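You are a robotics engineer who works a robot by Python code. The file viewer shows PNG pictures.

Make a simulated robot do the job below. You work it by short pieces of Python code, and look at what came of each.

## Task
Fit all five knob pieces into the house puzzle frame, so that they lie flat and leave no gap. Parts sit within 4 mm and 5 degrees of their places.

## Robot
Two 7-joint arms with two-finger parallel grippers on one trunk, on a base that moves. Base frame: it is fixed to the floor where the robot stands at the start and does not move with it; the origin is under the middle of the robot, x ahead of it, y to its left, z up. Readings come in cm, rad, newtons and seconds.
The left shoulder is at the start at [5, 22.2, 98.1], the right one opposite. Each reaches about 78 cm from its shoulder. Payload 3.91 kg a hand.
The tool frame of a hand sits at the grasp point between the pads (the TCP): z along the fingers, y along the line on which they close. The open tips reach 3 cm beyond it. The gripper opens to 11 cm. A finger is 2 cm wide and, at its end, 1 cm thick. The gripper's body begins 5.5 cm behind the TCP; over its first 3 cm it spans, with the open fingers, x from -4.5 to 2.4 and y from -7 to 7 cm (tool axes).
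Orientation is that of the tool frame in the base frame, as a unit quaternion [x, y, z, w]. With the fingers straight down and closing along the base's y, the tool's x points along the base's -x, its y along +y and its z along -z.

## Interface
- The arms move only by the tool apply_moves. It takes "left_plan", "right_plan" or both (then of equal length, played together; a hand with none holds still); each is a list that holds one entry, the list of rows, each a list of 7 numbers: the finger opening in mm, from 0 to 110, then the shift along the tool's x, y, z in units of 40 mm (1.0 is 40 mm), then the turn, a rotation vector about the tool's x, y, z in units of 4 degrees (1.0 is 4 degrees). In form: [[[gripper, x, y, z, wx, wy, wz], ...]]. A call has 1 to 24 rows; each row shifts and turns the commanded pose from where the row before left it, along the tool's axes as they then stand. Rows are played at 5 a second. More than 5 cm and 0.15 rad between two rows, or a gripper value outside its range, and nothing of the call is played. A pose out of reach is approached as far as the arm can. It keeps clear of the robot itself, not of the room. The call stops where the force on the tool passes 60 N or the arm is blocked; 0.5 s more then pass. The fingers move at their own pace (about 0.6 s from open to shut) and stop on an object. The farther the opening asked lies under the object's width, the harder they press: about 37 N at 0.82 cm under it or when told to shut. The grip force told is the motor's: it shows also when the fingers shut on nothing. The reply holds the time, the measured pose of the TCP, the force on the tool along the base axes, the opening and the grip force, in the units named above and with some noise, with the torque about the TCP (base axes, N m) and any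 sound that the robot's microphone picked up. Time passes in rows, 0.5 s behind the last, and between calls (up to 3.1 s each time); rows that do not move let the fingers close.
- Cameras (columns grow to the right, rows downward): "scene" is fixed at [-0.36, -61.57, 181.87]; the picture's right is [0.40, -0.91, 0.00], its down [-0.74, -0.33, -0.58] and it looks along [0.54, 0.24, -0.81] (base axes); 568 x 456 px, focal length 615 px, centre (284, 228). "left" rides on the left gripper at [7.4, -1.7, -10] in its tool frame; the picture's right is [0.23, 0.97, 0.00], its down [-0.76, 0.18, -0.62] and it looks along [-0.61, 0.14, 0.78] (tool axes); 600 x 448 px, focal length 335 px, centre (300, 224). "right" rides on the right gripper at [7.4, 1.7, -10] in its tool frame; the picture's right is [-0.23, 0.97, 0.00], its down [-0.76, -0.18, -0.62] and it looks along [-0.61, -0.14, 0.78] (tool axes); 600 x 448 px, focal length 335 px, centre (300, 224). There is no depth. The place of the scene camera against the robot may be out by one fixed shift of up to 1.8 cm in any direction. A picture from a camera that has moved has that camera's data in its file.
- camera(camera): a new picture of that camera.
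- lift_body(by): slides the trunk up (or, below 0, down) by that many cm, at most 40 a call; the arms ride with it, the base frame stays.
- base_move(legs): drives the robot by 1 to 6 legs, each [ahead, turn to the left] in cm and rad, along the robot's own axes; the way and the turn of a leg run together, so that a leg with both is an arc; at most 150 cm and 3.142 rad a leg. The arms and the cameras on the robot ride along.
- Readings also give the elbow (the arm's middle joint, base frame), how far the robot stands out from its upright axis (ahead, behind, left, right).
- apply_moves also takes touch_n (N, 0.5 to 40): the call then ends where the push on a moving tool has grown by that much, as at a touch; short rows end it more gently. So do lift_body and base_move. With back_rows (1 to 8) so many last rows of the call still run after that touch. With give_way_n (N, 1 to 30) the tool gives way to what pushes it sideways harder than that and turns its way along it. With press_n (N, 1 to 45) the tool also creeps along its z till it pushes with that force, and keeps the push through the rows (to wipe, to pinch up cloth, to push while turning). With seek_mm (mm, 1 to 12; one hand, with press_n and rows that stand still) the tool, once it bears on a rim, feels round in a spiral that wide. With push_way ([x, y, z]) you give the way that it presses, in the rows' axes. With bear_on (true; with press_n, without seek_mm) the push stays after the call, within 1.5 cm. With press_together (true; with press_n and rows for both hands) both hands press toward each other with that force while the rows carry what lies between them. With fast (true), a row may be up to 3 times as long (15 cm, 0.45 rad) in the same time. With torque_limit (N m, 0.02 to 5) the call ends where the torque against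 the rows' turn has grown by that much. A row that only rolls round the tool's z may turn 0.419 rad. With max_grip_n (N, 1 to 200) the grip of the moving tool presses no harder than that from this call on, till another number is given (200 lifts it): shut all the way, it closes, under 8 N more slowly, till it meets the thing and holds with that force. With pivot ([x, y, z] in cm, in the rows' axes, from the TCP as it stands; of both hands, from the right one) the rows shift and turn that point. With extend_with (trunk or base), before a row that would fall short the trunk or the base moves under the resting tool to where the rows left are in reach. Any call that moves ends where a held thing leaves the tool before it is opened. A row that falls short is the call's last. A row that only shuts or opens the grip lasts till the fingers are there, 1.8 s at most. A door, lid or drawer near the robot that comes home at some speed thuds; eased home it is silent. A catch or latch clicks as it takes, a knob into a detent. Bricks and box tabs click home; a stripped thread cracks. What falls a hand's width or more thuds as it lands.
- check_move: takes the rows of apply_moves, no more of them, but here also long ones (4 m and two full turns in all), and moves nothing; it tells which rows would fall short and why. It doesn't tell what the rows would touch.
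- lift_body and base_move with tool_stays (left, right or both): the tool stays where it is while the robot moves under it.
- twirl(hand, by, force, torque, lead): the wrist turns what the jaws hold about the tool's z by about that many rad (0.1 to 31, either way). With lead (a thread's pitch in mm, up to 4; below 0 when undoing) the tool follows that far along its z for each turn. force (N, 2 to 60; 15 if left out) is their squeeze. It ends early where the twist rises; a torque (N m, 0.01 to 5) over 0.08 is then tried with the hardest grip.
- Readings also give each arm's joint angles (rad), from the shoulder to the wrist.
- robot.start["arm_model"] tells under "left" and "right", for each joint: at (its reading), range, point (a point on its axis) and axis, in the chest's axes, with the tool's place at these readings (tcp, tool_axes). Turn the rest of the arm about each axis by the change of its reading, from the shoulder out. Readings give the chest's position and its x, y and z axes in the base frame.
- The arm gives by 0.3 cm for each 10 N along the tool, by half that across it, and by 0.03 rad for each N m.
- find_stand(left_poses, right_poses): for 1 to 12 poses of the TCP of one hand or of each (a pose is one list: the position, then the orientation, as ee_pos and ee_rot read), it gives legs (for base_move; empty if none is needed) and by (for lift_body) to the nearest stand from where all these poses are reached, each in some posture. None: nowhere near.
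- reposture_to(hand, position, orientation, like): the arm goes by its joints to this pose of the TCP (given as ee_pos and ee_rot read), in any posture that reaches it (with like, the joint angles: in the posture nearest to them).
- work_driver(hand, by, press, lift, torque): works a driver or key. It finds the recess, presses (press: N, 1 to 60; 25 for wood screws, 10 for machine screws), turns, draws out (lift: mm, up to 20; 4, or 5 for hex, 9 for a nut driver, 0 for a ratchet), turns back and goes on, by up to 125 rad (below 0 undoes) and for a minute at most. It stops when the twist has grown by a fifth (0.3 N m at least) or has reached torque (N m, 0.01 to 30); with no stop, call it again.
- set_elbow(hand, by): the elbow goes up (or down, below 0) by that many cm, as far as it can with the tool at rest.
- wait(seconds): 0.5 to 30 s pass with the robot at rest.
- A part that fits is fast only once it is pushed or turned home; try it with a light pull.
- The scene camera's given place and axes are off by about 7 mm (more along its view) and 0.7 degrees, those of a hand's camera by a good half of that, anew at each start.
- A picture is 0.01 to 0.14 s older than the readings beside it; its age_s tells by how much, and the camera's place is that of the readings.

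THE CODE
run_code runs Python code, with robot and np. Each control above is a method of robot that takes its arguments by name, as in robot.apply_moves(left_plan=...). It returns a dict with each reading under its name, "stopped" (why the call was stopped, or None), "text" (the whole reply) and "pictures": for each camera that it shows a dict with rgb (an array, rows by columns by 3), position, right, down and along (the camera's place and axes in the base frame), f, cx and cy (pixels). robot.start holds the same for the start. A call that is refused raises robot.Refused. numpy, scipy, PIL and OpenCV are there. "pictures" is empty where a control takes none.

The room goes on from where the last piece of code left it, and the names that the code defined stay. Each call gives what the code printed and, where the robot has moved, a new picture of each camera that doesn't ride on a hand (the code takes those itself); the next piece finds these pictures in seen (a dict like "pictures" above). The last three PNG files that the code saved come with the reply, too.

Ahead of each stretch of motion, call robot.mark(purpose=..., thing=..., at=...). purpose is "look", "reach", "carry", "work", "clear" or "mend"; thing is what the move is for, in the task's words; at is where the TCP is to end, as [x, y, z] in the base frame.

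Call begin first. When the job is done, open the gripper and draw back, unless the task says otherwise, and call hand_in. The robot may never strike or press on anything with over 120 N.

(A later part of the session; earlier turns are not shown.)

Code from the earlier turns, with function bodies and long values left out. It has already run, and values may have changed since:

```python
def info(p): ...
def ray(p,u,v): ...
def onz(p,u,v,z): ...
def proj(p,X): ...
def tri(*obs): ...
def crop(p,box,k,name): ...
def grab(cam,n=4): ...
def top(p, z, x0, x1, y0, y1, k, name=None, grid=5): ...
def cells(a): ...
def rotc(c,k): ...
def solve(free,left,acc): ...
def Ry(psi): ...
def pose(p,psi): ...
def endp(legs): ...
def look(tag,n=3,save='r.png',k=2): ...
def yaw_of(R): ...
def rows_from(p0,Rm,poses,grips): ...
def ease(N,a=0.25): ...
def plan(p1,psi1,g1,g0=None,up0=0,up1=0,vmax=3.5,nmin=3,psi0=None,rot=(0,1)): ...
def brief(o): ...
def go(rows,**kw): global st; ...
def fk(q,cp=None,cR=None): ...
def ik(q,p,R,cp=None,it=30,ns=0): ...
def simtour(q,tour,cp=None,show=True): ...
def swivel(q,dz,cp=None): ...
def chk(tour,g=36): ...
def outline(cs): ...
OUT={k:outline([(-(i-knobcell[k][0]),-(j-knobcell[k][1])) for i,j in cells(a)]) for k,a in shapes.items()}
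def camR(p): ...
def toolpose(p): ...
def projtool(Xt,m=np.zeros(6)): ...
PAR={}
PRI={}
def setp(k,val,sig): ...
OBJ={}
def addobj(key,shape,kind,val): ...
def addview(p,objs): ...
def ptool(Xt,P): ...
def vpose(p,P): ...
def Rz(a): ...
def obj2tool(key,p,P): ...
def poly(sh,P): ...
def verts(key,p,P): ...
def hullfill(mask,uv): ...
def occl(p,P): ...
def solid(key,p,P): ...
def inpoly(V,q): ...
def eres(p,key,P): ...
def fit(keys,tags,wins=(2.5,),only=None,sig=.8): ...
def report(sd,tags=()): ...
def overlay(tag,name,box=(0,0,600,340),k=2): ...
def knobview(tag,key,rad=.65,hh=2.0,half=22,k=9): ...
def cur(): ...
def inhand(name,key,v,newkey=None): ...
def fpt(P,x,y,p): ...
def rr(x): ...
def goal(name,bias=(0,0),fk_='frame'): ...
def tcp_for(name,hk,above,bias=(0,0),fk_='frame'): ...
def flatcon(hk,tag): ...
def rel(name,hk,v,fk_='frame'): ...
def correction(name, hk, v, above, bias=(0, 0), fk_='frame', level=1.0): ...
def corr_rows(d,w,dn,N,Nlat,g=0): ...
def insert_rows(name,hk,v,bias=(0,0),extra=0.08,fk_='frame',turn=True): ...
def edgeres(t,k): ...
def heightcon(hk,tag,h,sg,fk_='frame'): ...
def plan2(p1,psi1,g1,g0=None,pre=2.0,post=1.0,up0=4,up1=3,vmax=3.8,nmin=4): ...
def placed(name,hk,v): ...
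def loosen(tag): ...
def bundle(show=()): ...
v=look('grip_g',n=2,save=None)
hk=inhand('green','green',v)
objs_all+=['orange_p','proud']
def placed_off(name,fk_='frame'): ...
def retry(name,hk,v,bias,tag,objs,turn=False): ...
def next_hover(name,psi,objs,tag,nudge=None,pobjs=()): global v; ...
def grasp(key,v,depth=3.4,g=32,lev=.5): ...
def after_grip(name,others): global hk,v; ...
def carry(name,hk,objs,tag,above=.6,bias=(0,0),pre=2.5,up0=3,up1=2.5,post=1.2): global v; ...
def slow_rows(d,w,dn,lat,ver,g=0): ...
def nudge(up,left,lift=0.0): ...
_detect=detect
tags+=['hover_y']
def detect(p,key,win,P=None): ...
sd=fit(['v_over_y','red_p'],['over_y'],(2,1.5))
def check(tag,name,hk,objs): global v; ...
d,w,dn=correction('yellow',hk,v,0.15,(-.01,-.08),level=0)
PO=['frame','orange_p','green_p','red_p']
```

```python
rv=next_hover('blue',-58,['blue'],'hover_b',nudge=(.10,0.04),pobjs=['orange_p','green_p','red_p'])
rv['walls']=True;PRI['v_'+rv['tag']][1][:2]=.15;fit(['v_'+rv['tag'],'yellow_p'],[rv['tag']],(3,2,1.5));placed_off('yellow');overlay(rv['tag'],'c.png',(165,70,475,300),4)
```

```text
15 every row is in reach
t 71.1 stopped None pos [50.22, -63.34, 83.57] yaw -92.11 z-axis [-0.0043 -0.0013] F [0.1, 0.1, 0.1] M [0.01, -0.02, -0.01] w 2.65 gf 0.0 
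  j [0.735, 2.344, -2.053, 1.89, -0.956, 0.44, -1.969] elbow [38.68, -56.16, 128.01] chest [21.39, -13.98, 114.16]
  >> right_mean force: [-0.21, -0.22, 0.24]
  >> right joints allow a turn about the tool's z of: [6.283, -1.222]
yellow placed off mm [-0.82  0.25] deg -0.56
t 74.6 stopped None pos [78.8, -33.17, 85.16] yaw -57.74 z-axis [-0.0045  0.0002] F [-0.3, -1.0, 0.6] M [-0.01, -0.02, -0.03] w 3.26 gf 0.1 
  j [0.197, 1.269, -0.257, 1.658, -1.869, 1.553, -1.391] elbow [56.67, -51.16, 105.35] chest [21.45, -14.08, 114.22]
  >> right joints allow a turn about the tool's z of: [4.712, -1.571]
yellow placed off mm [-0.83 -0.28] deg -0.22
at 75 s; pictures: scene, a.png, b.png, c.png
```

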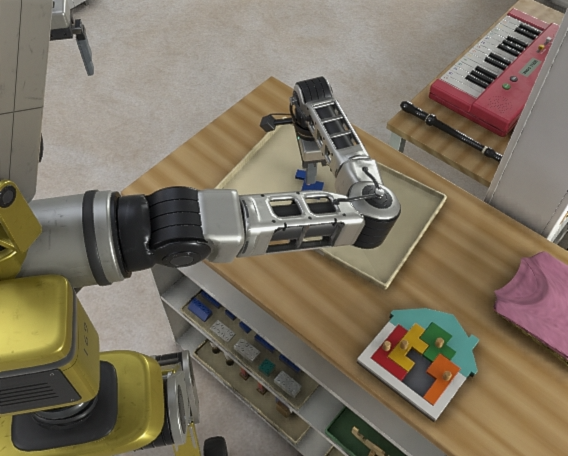

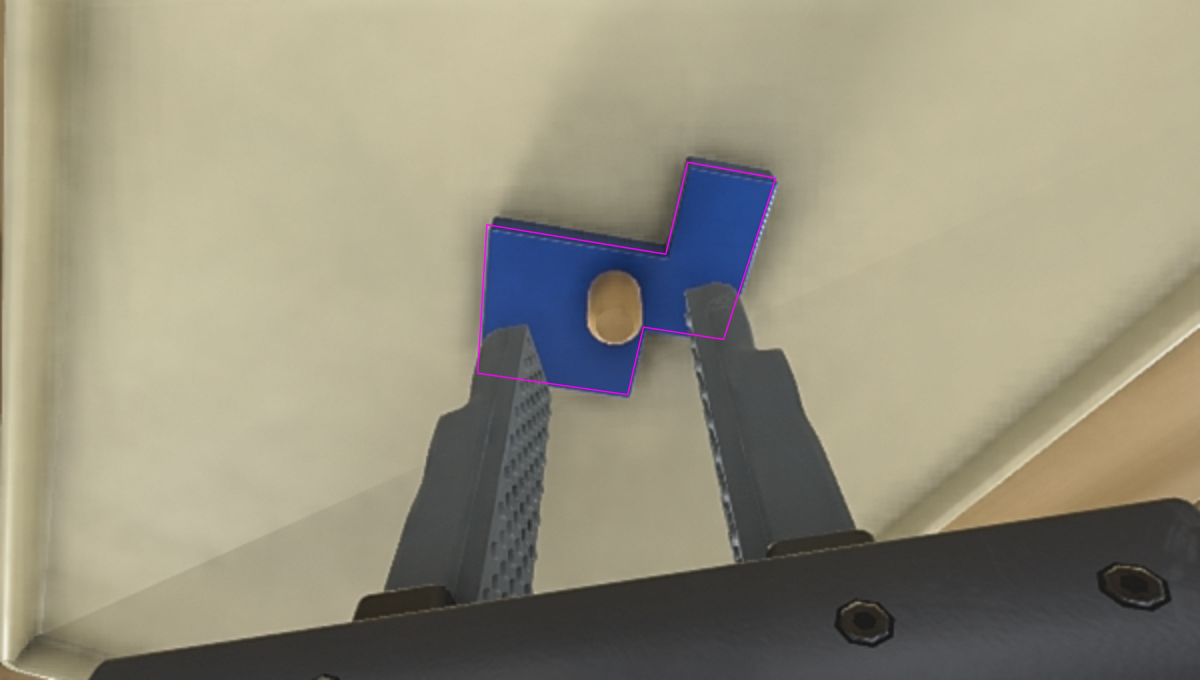

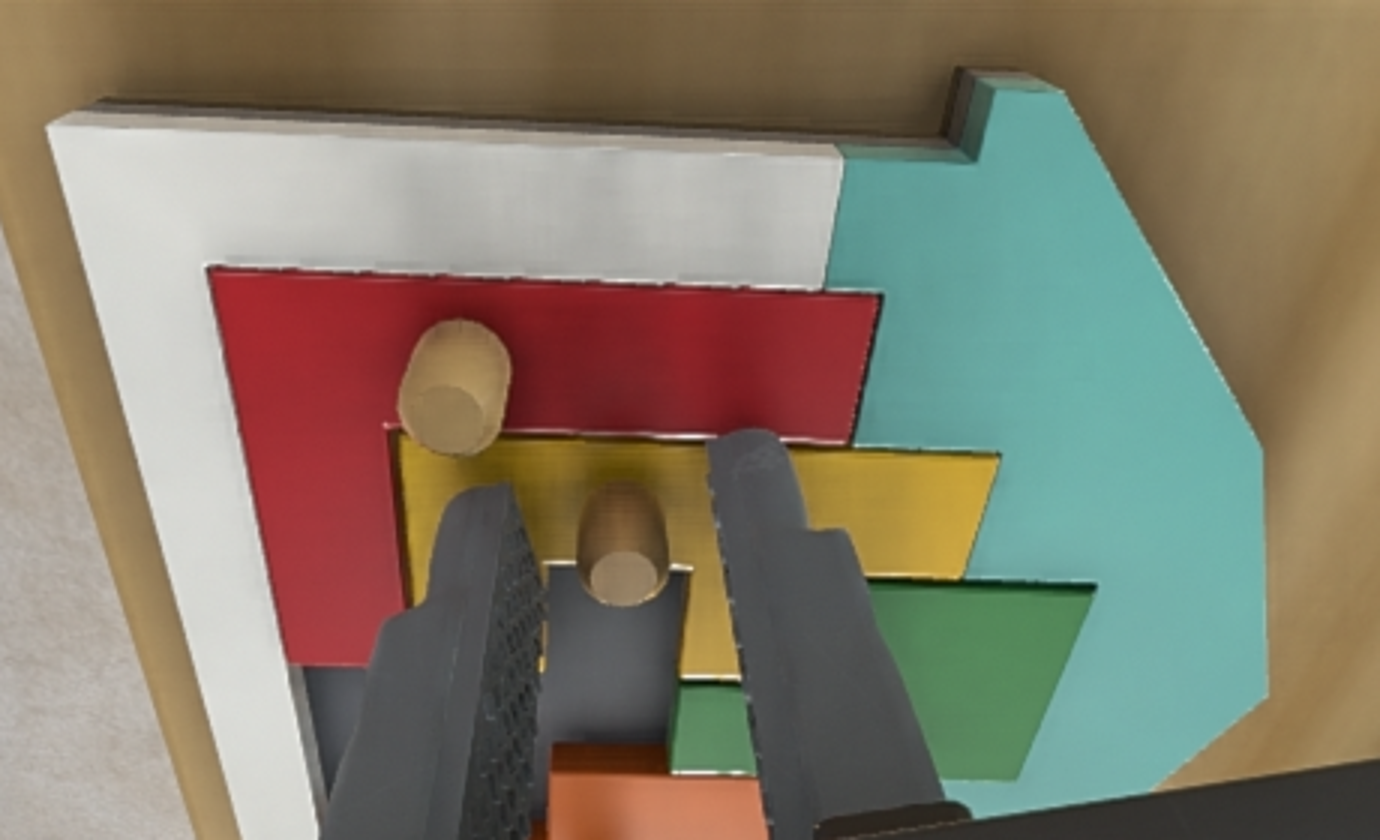

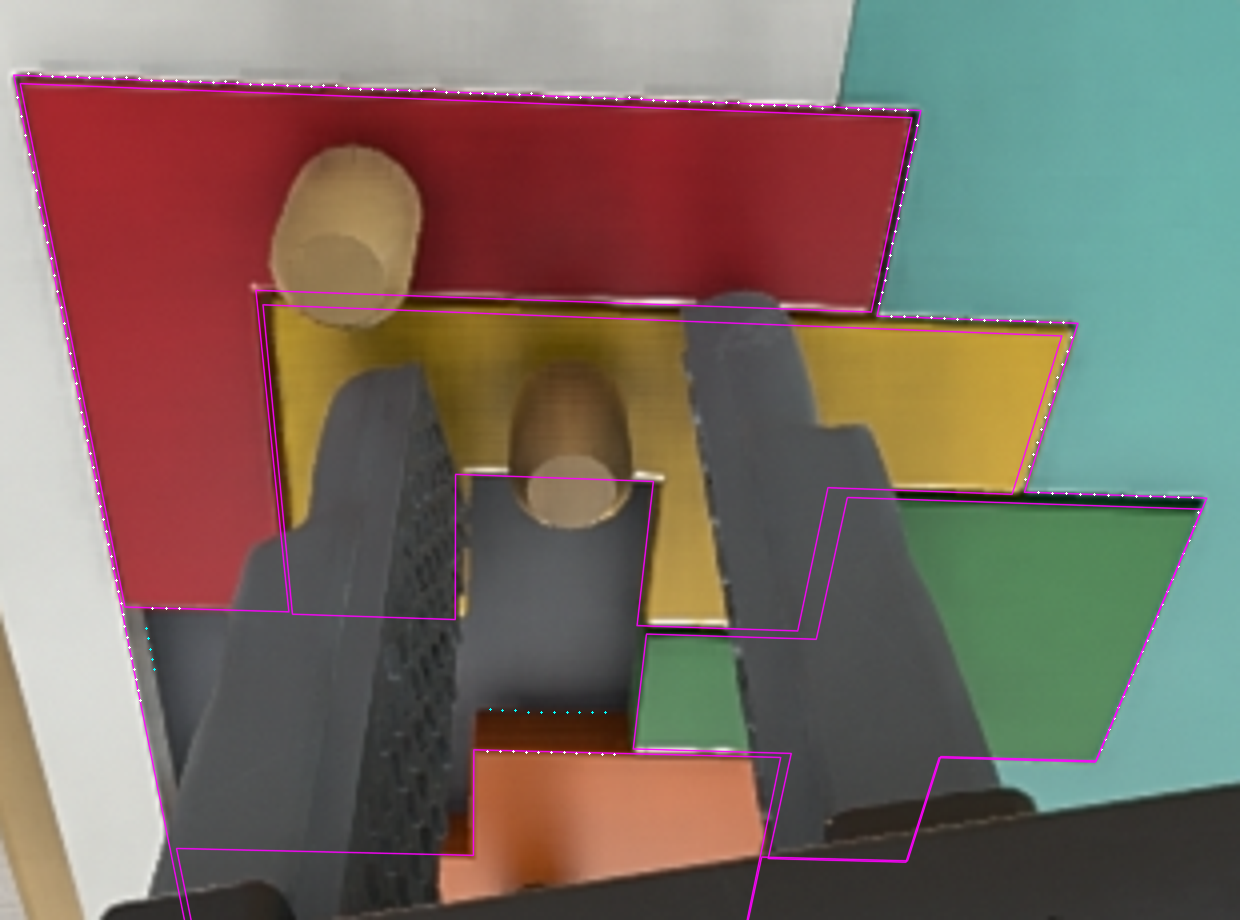

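```python
gp,ga=goal('yellow',(0.04,0.03));PAR['yellow_p']=np.array([gp[0],gp[1],ga-.2]);PRI['yellow_p']=(PAR['yellow_p'].copy(),np.array([.04,.04,.3]))
fit(['v_hover_b'],['hover_b'],(4,2,1.5));tags+=['hover_b'];report({},['hover_b'])
print(obj2tool('blue',v,PAR)[1])
grasp('blue',v);after_grip('blue',[])
```

```text
hover_b {'blue': (125, 0.13)}
[-5.22967683e-02  4.77120974e-03  5.98006987e+00]
t 76.4 stopped None pos [78.93, -33.18, 82.64] yaw -57.74 z-axis [0.0054 0.0016] F [0.5, 0.6, -0.2] M [-0.01, -0.01, 0.01] w 1.17 gf 26.2 
  j [0.175, 1.236, -0.286, 1.632, -1.909, 1.492, -1.4] elbow [56.17, -51.08, 104.2] chest [21.45, -14.08, 114.22]
  >> right_mean force: [0.1, -0.03, -0.15]
  >> right joints allow a turn about the tool's z of: [4.712, -1.571]
blue_h [-0.0836, -0.024, 67.4471, 3.3027, 0.002, -0.0011] +- [0.011, 0.006, 0.159, 0.021, 0.007, 0.006]
grip_blue {'blue_h': (152, 0.13)}
blue_h [-0.0855, -0.0228, 67.3768, 3.3072, -0.0013, 0.0] +- [0.021, 0.01, 0.118, 0.063, 0.003, 0.003]
ztray [79.358] +- [0.062]
[ 79.007 -33.341  82.688] -57.723553851709795 [ 0.00321953  0.00134873 -0.99999391]
at 76 s; pictures: scene, a.png
```

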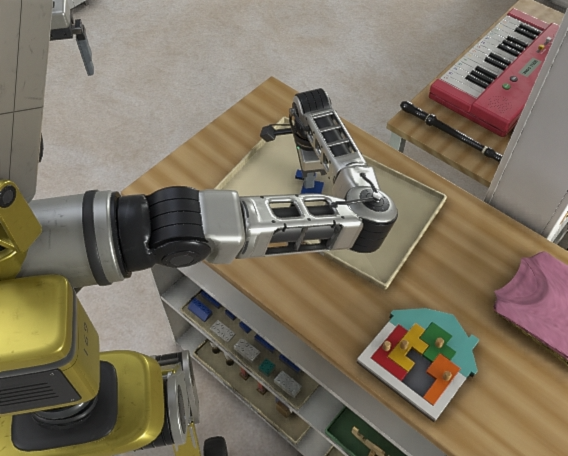

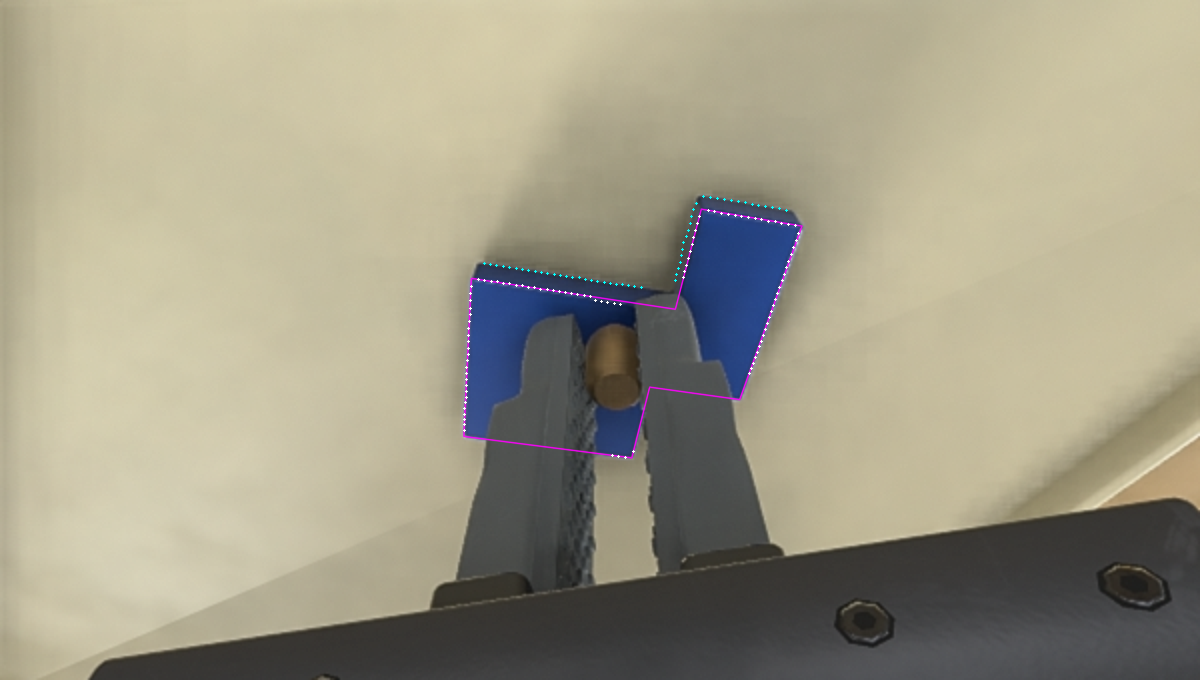

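```python
PO=['frame','orange_p','green_p','red_p','yellow_p']
carry('blue',hk,PO,'over_b',above=.6,bias=(.04,0),pre=2.8,up0=4,up1=3.5,post=1.8)
v['walls']=True;PRI['v_over_b'][1][:2]=.15
sd=fit(['v_over_b'],['over_b'],(4,2,1.5));report(sd,['over_b']);rel('blue',hk,v);overlay('over_b','a.png',(90,0,560,300),3)
```

```text
[ 46.86 -66.93  85.72] -84.75522825974511
20 every row is in reach
t 80.9 stopped None pos [46.62, -66.82, 84.61] yaw -84.73 z-axis [0. 0.] F [0.6, 0.0, 0.1] M [-0.03, 0.03, 0.01] w 1.17 gf 25.4 
  j [0.806, 2.428, -2.145, 1.806, -0.831, 0.508, -2.342] elbow [35.85, -55.87, 128.4] chest [21.45, -14.09, 114.18]
  >> right joints allow a turn about the tool's z of: [6.283, -0.873]
over_b {'blue_h': (146, 0.25), 'green_p': (11, 0.14), 'red_p': (19, 0.35), 'yellow_p': (22, 0.31)}
blue off (up,left) mm [-0.99  0.62] bottom above rim cm 0.57 angle 0.07 tilt [0.0002 0.    ]
v_over_b [0.0012, 0.0816, -0.0395, 0.0001, 0.0, 0.0] +- 
over_b {'blue_h': (145, 0.24), 'frame': (88, 0.08), 'green_p': (18, 0.21), 'red_p': (18, 0.37), 'yellow_p': (22, 0.45)}
blue off (up,left) mm [-0.9   0.56] bottom above rim cm 0.57 angle 0.03 tilt [-0.  0.]
at 81 s; pictures: scene, a.png
```

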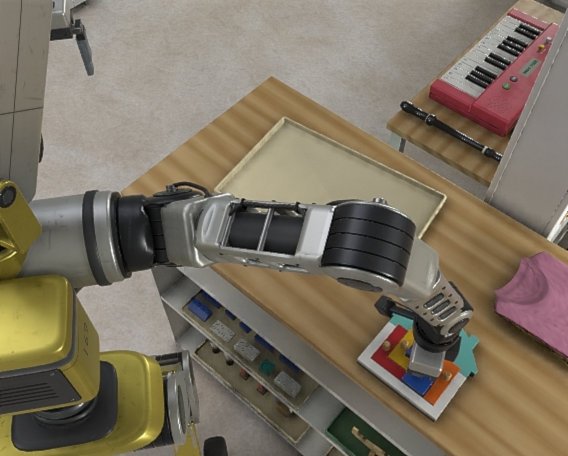

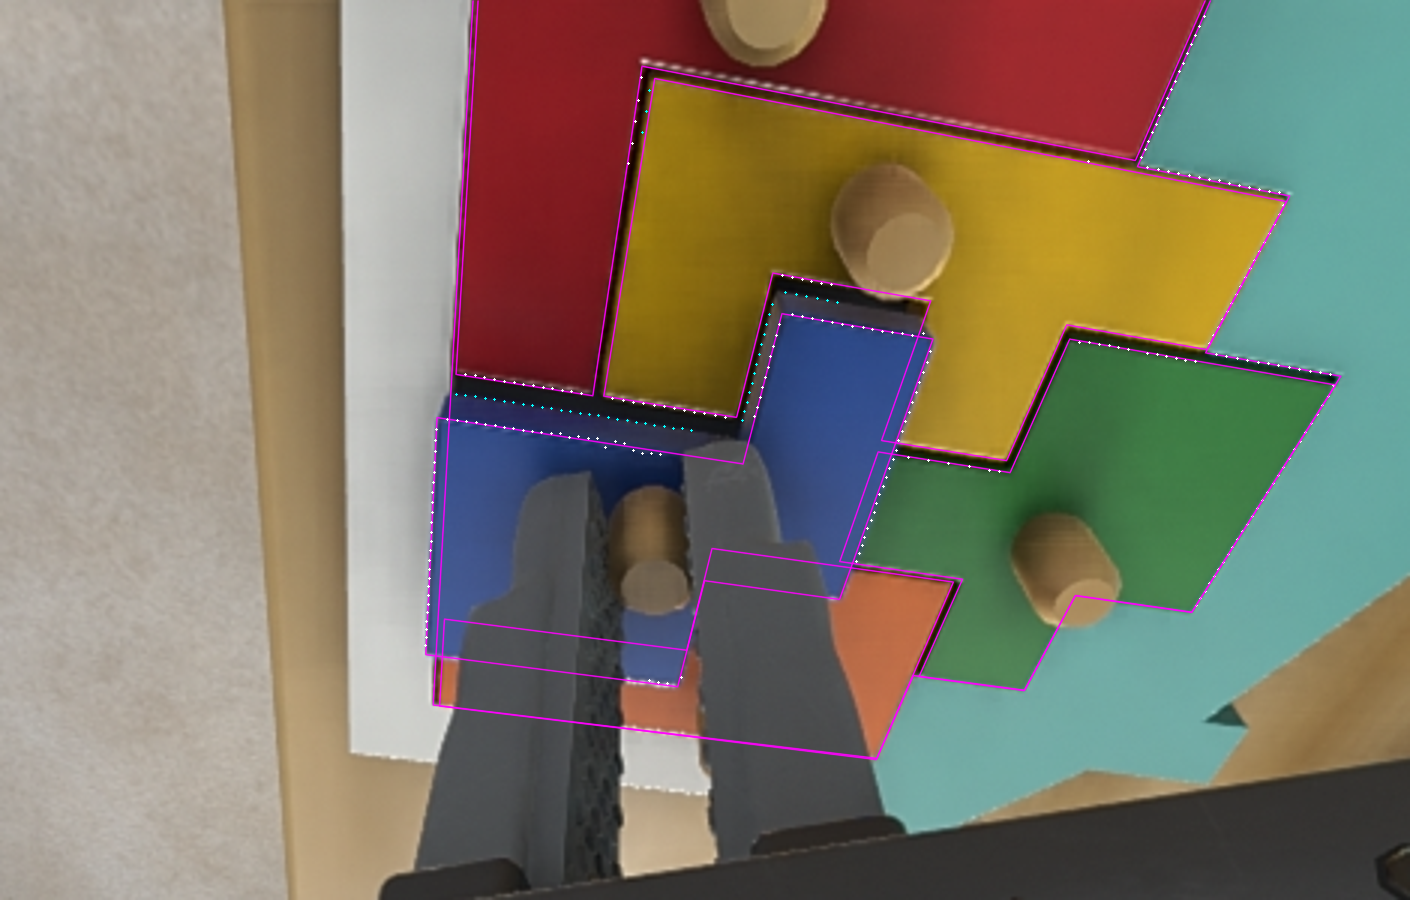

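```python
d,w,dn=correction('blue',hk,v,0.13,(.035,.02),level=0);print(d,np.degrees(w))
go(slow_rows(d,w*0,dn,[.6,1,1],[.35,.72,1]))
e,ang=check('low_b','blue',hk,PO)
```

```text
[-0.0811895   0.10108512  0.44026744] [0.         0.         0.03484325]
t 81.8 stopped None pos [46.77, -66.84, 84.29] yaw -84.73 z-axis [0. 0.] F [-0.5, -0.1, -0.7] M [0.03, -0.01, 0.0] w 1.17 gf 25.9 
  j [0.815, 2.414, -2.154, 1.798, -0.833, 0.501, -2.339] elbow [35.95, -56.21, 127.83] chest [21.45, -14.09, 114.18]
  >> right joints allow a turn about the tool's z of: [6.283, -0.873]
v_low_b [0.0117, 0.0196, -0.0711, 0.0002, 0.0, -0.0002] +- 
low_b {'blue_h': (141, 0.48), 'frame': (91, 0.09), 'green_p': (19, 0.32), 'red_p': (10, 0.28), 'yellow_p': (10, 0.61)}
[ 46.877 -66.953  84.409] -84.63 [ 7.0e-04  1.3e-03 -1.0e+00]
blue off (up,left) mm [0.66 0.05] bottom above rim cm 0.12 angle 0.11 tilt [ 0.0011 -0.0011]
at 82 s; pictures: scene, a.png
```

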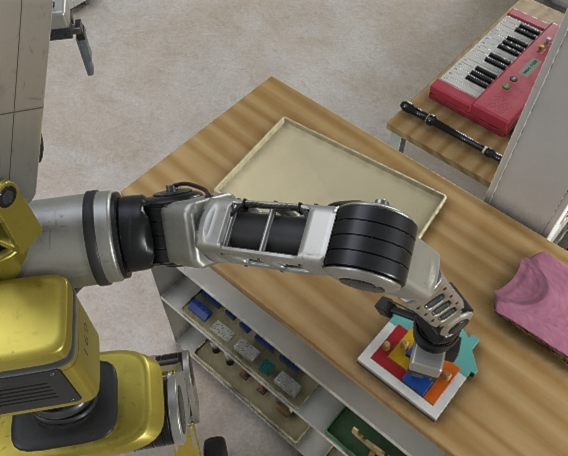

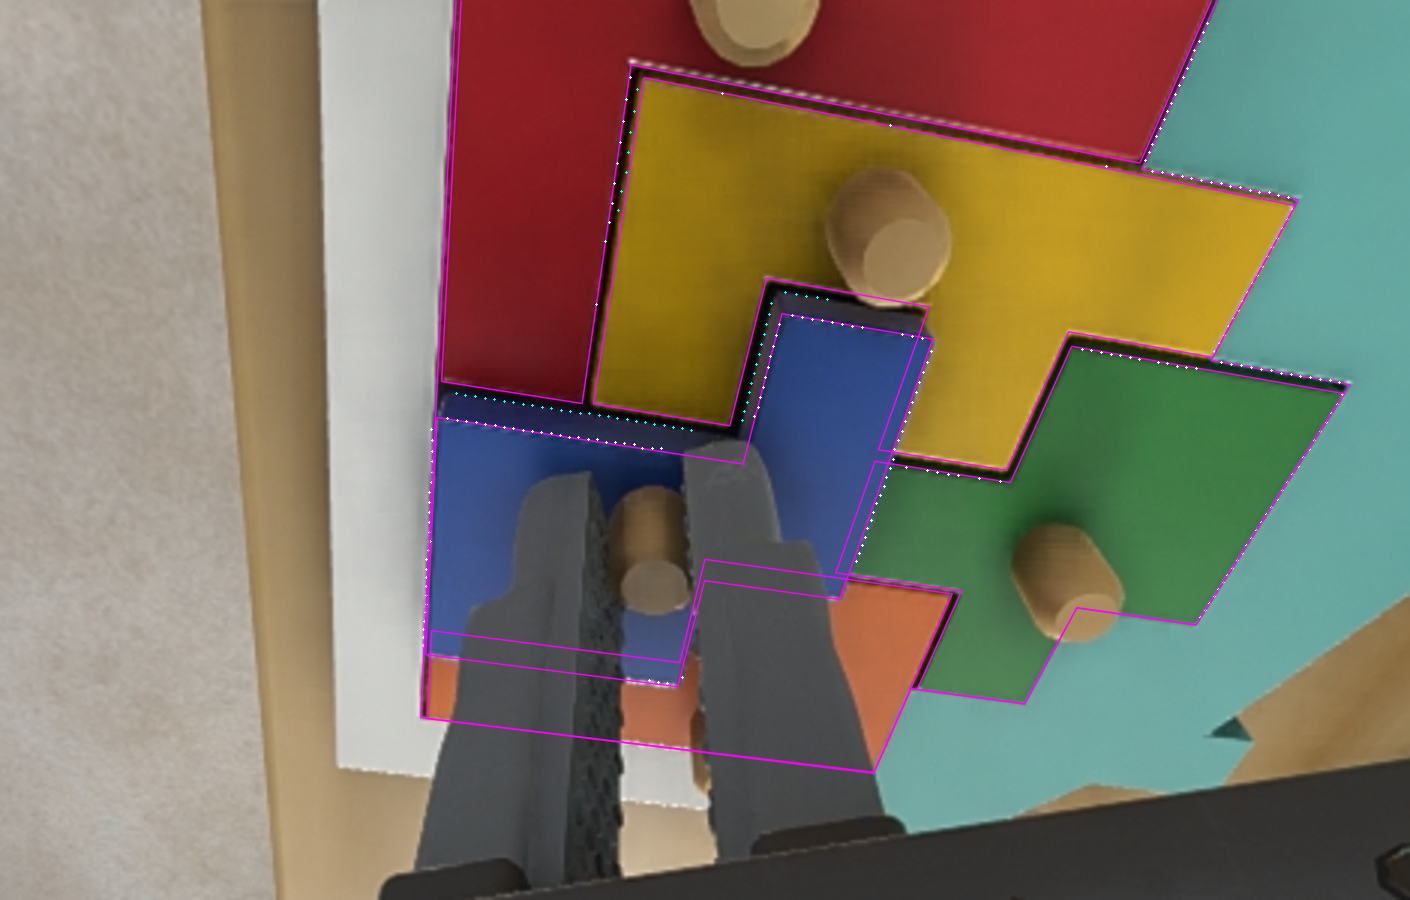

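```python
go(insert_rows('blue',hk,v,bias=(.062,.005),turn=False,extra=.1),touch_n=3)
check('in_b','blue',hk,PO)
crop(v,(180,0,560,290),4,'b.png')
```

```text
t 83.1 stopped stopped in row 4 (right hand): the force on the tool changed by as much as was asked; the commanded pose now lies on the row's line, as far along as the tool got pos [46.78, -66.88, 84.26] yaw -84.73 z-axis [0. 0.] F [-1.2, -0.2, 0.9] M [-0.07, 0.02, 0.01] w 1.17 gf 25.5 
  j [0.817, 2.412, -2.155, 1.794, -0.833, 0.503, -2.34] elbow [35.88, -56.36, 127.83] chest [21.45, -14.08, 114.18]
  >> right joints allow a turn about the tool's z of: [6.283, -0.873]
  >> stopped in row 4 (right hand): the force on the tool changed by as much as was asked; the commanded pose now lies on the row's line, as far along as the tool got
v_in_b [0.0158, 0.0119, -0.0802, -0.0, -0.0, -0.0002] +- 
in_b {'blue_h': (143, 0.5), 'frame': (92, 0.1), 'green_p': (15, 0.26), 'red_p': (16, 0.51), 'yellow_p': (23, 0.39)}
[ 46.896 -66.994  84.38 ] -84.62 [ 5.0e-04  1.3e-03 -1.0e+00]
blue off (up,left) mm [ 1.02 -0.35] bottom above rim cm 0.08 angle 0.12 tilt [ 0.0011 -0.0009]
at 83 s; pictures: scene, a.png, b.png
```

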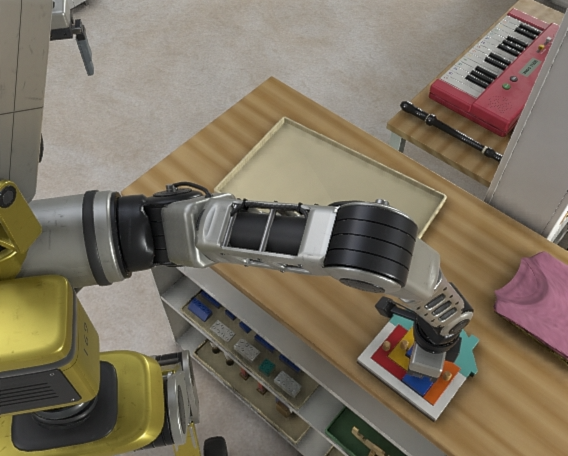

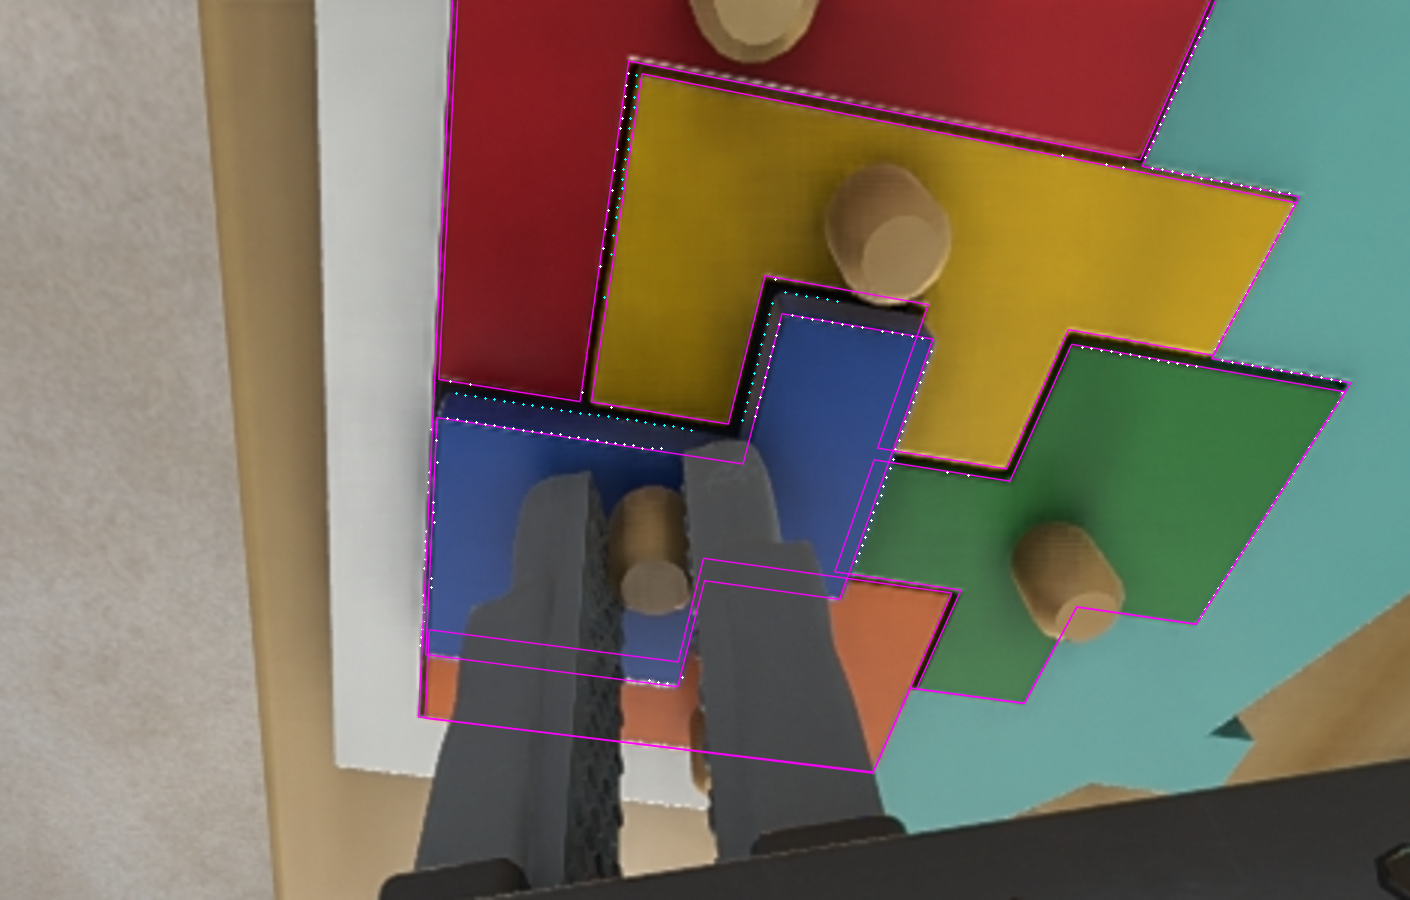

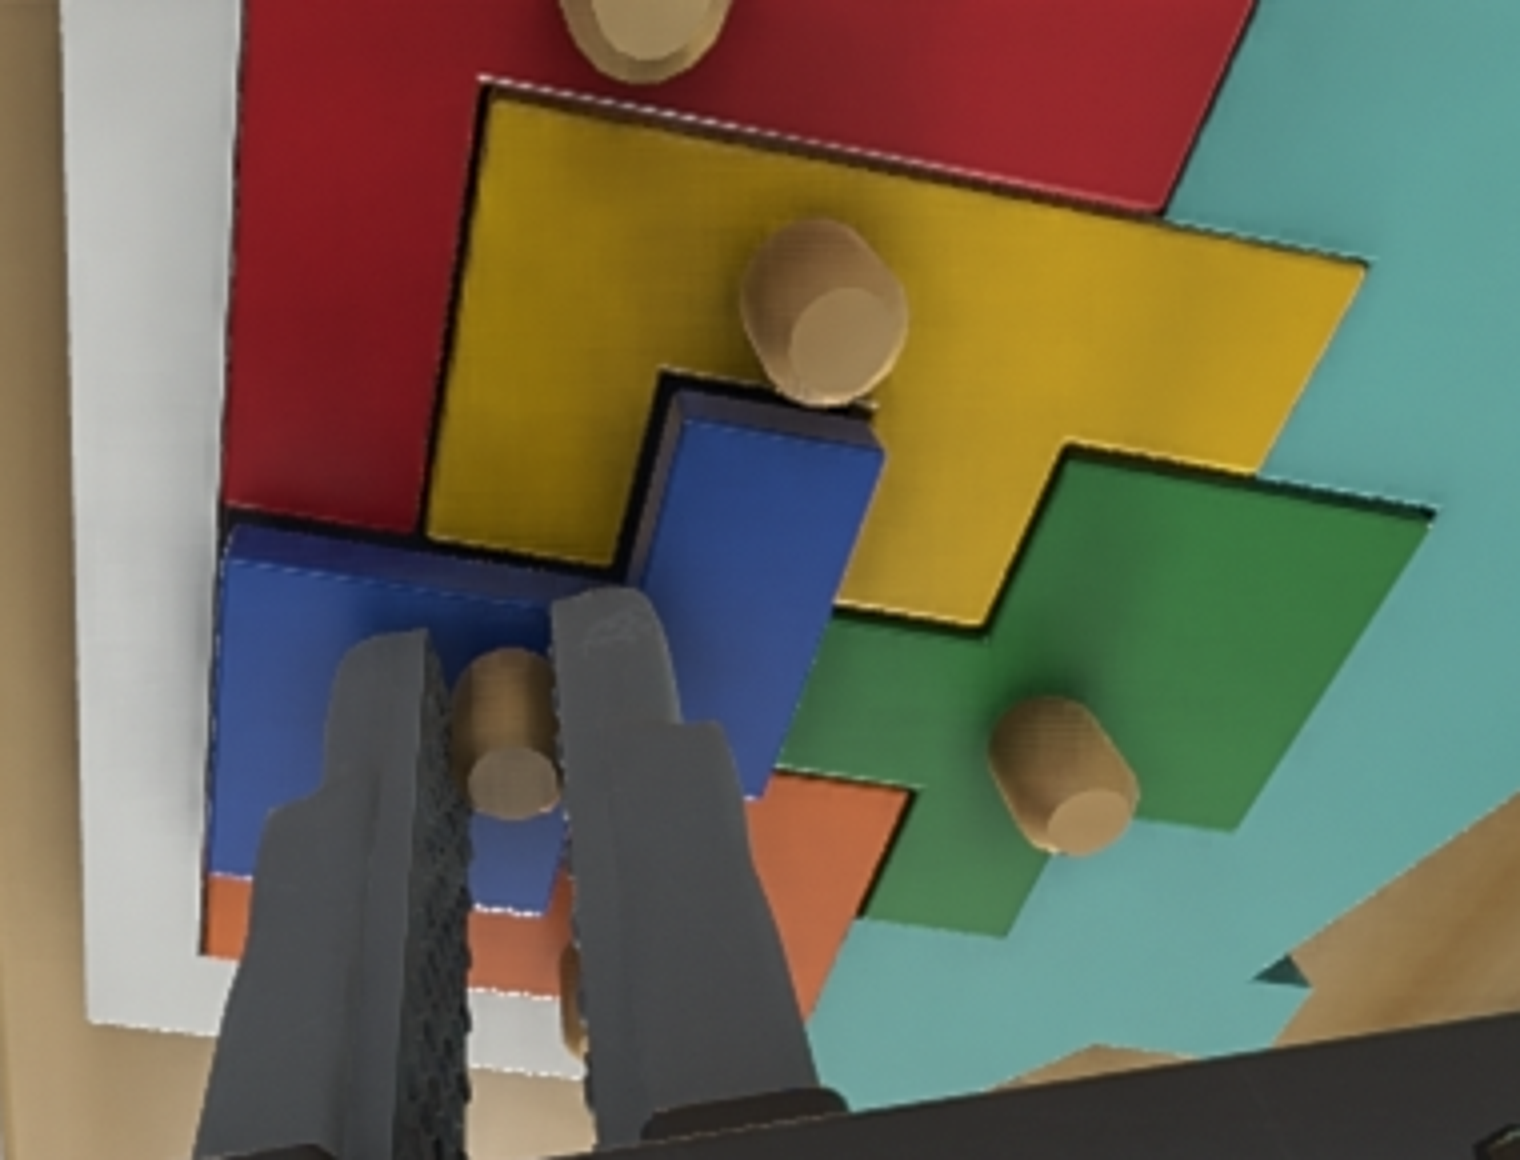

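```python
retry('blue',hk,v,(.04,.02),'in_b2',PO)
crop(v,(180,0,560,290),4,'b.png')
```

```text
[ 7.47627757e-02 -3.56607852e-02  6.80490983e-05] 0.9370048190477693
t 84.4 stopped stopped in row 4 (right hand): the force on the tool changed by as much as was asked; the commanded pose now lies on the row's line, as far along as the tool got pos [46.82, -66.87, 84.26] yaw -84.73 z-axis [0. 0.] F [1.0, 0.5, -1.2] M [0.0, -0.03, -0.01] w 1.17 gf 25.4 
  j [0.815, 2.412, -2.154, 1.794, -0.833, 0.503, -2.339] elbow [35.88, -56.36, 127.83] chest [21.45, -14.08, 114.18]
  >> right joints allow a turn about the tool's z of: [6.283, -0.873]
  >> stopped in row 4 (right hand): the force on the tool changed by as much as was asked; the commanded pose now lies on the row's line, as far along as the tool got
v_in_b2 [0.0092, 0.008, -0.0685, 0.0003, 0.0001, -0.0] +- 
in_b2 {'blue_h': (140, 0.46), 'frame': (92, 0.09), 'green_p': (18, 0.38), 'red_p': (18, 0.29), 'yellow_p': (49, 0.26)}
[ 46.928 -66.976  84.381] -84.62 [ 6.0e-04  1.1e-03 -1.0e+00]
blue off (up,left) mm [ 1.22 -0.13] bottom above rim cm 0.09 angle 0.14 tilt [ 0.0012 -0.0011]
at 84 s; pictures: scene, a.png, b.png
```

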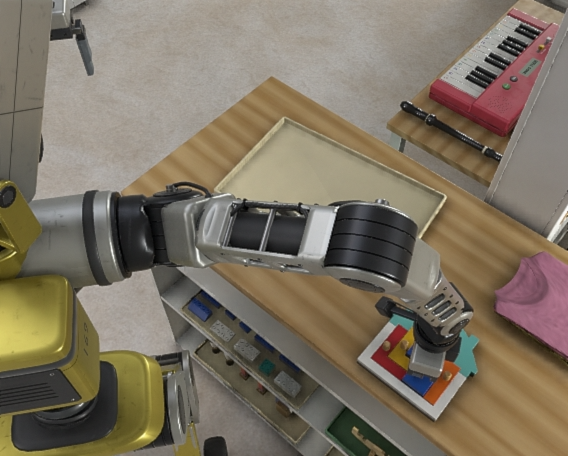

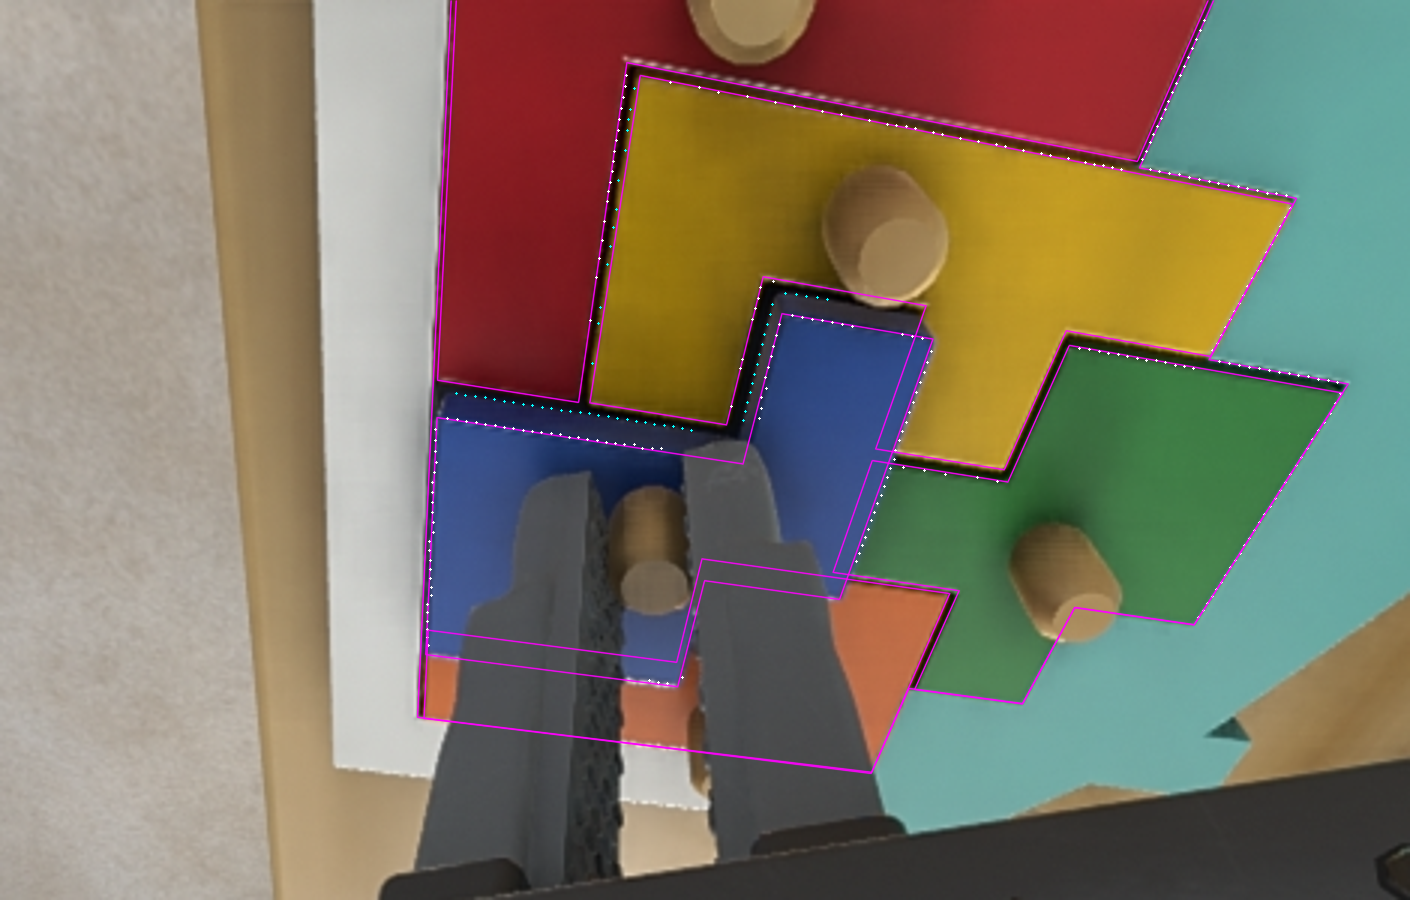

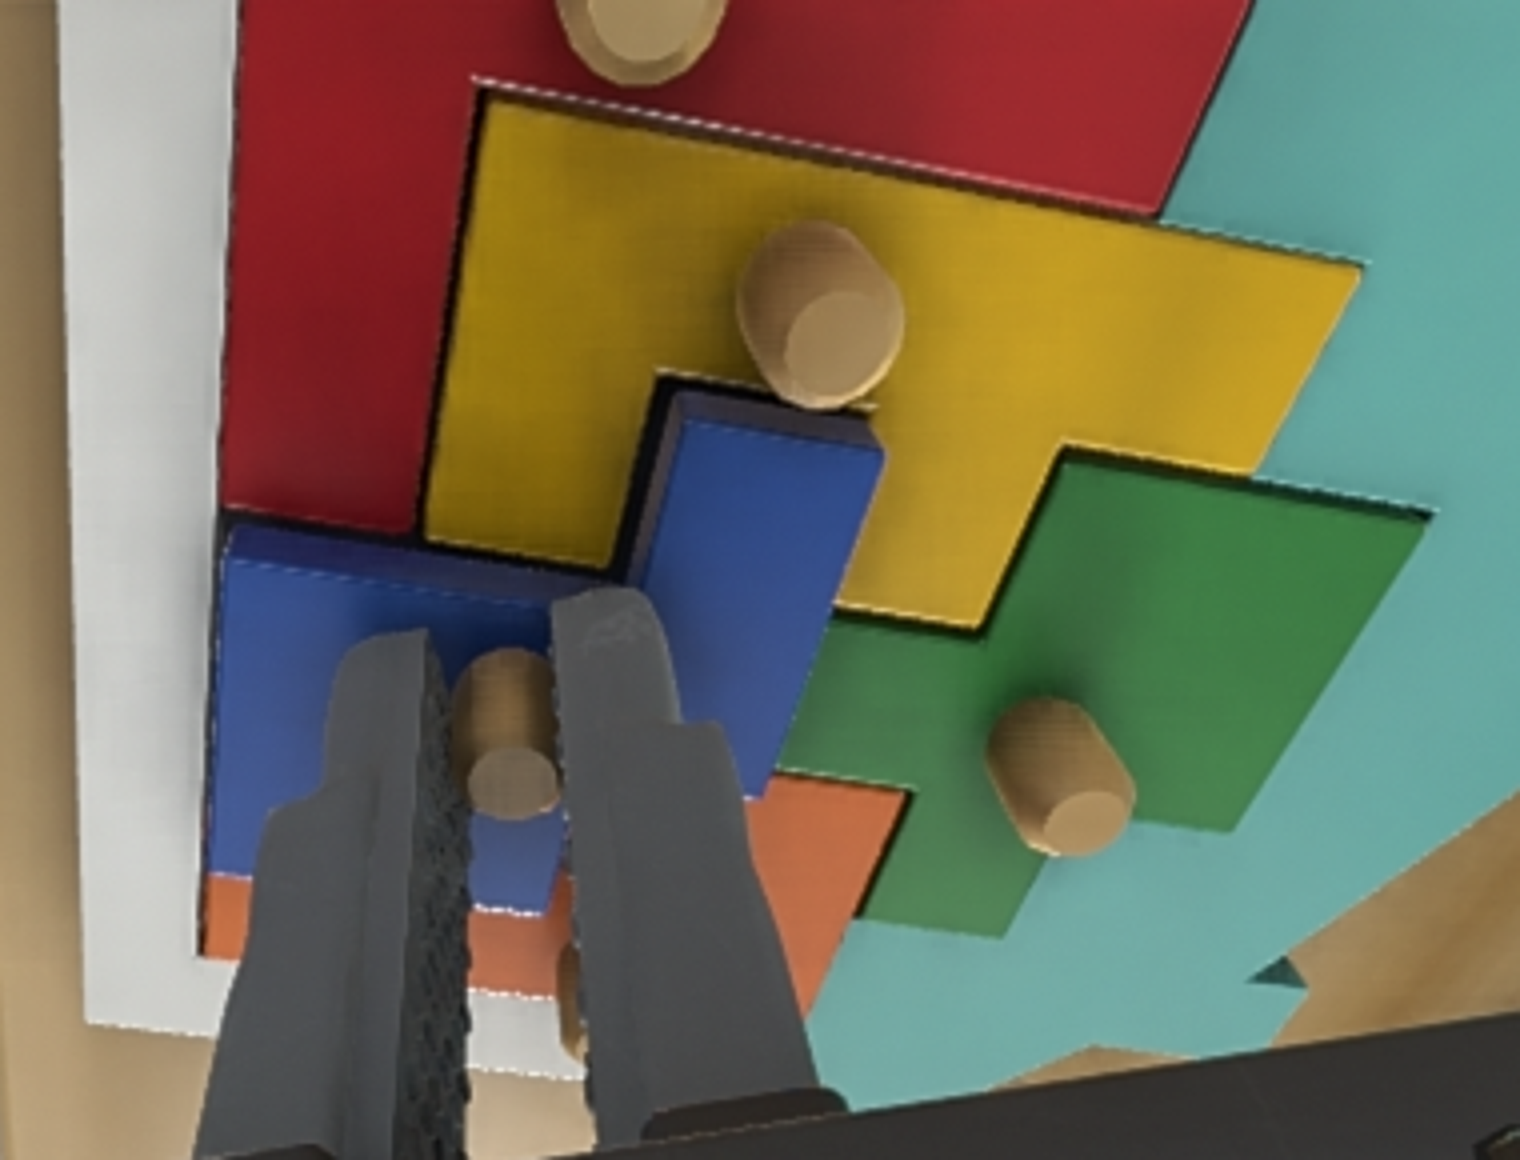

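```python
edgeres('in_b2',hk);edgeres('over_b',hk)
o=PAR[hk].copy();addobj('blue_h2','blue','hand',o);PRI['blue_h2'][1][:]=[.05,.05,.5,.005,.001,.001];hk='blue_h2'
v['objs']=[hk]+PO;report(fit([hk],['in_b2'],(1.5,1.5),only=[hk]),['in_b2']);e,ang=rel('blue',hk,v)
robot.mark(purpose='carry',thing='blue knob piece',at=[46.8,-66.9,83.5])
nudge(.04-e[0],.01-e[1],.03)
check('low_b2','blue',hk,PO)
```

```text
in_b2 blue_h [(0, [-1.5, -1.5], 3, 0.78), (0, [0.5, -1.5], 1, -0.84), (0, [1.5, -0.5], 24, -1.06), (0, [1.5, 1.5], 10, 0.19), (0, [0.5, 1.5], 10, 0.22), (0, [0.5, 0.5], 24, -0.28), (0, [-1.5, 0.5], 24, 0.1), (1, [1.5, 1.5], 5, -0.68), (1, [0.5, 1.5], 13, 0.1), (1, [0.5, 0.5], 26, -0.56)]
over_b blue_h [(0, [-1.5, -1.5], 3, 0.78), (0, [0.5, -1.5], 1, -0.58), (0, [1.5, -0.5], 24, -0.93), (0, [1.5, 1.5], 14, 0.07), (0, [0.5, 1.5], 10, -0.03), (0, [0.5, 0.5], 24, -0.16), (0, [-1.5, 0.5], 24, -0.13), (1, [1.5, 1.5], 6, -0.61), (1, [0.5, 1.5], 13, -0.04), (1, [0.5, 0.5], 26, -0.33)]
blue_h2 [-0.0732, -0.0016, 67.3533, 3.3062, -0.0012, 0.0002] +- [0.006, 0.007, 0.13, 0.005, 0.001, 0.001]
in_b2 {'blue_h2': (140, 0.28), 'frame': (92, 0.09), 'green_p': (18, 0.38), 'red_p': (18, 0.29), 'yellow_p': (49, 0.26)}
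blue off (up,left) mm [1.37 0.07] bottom above rim cm 0.09 angle 0.12 tilt [ 0.0011 -0.0013]
t 84.9 stopped None pos [46.79, -66.74, 84.27] yaw -84.73 z-axis [0. 0.] F [-0.3, -0.9, -0.2] M [-0.02, 0.01, 0.0] w 1.17 gf 25.7 
  j [0.813, 2.412, -2.154, 1.799, -0.834, 0.499, -2.337] elbow [36.21, -56.08, 127.71] chest [21.45, -14.08, 114.18]
  >> right joints allow a turn about the tool's z of: [6.283, -0.873]
v_low_b2 [0.0334, -0.084, -0.0175, 0.0003, 0.0001, -0.0002] +- 
low_b2 {'blue_h2': (145, 0.59), 'frame': (73, 0.13), 'green_p': (12, 0.15), 'red_p': (14, 0.28), 'yellow_p': (12, 0.5)}
[ 46.815 -66.91   84.333] -84.64 [-3.e-04 -4.e-04 -1.e+00]
blue off (up,left) mm [ 0.59 -0.51] bottom above rim cm 0.10 angle 0.08 tilt [0.0015 0.0005]
at 85 s; pictures: scene, a.png
```

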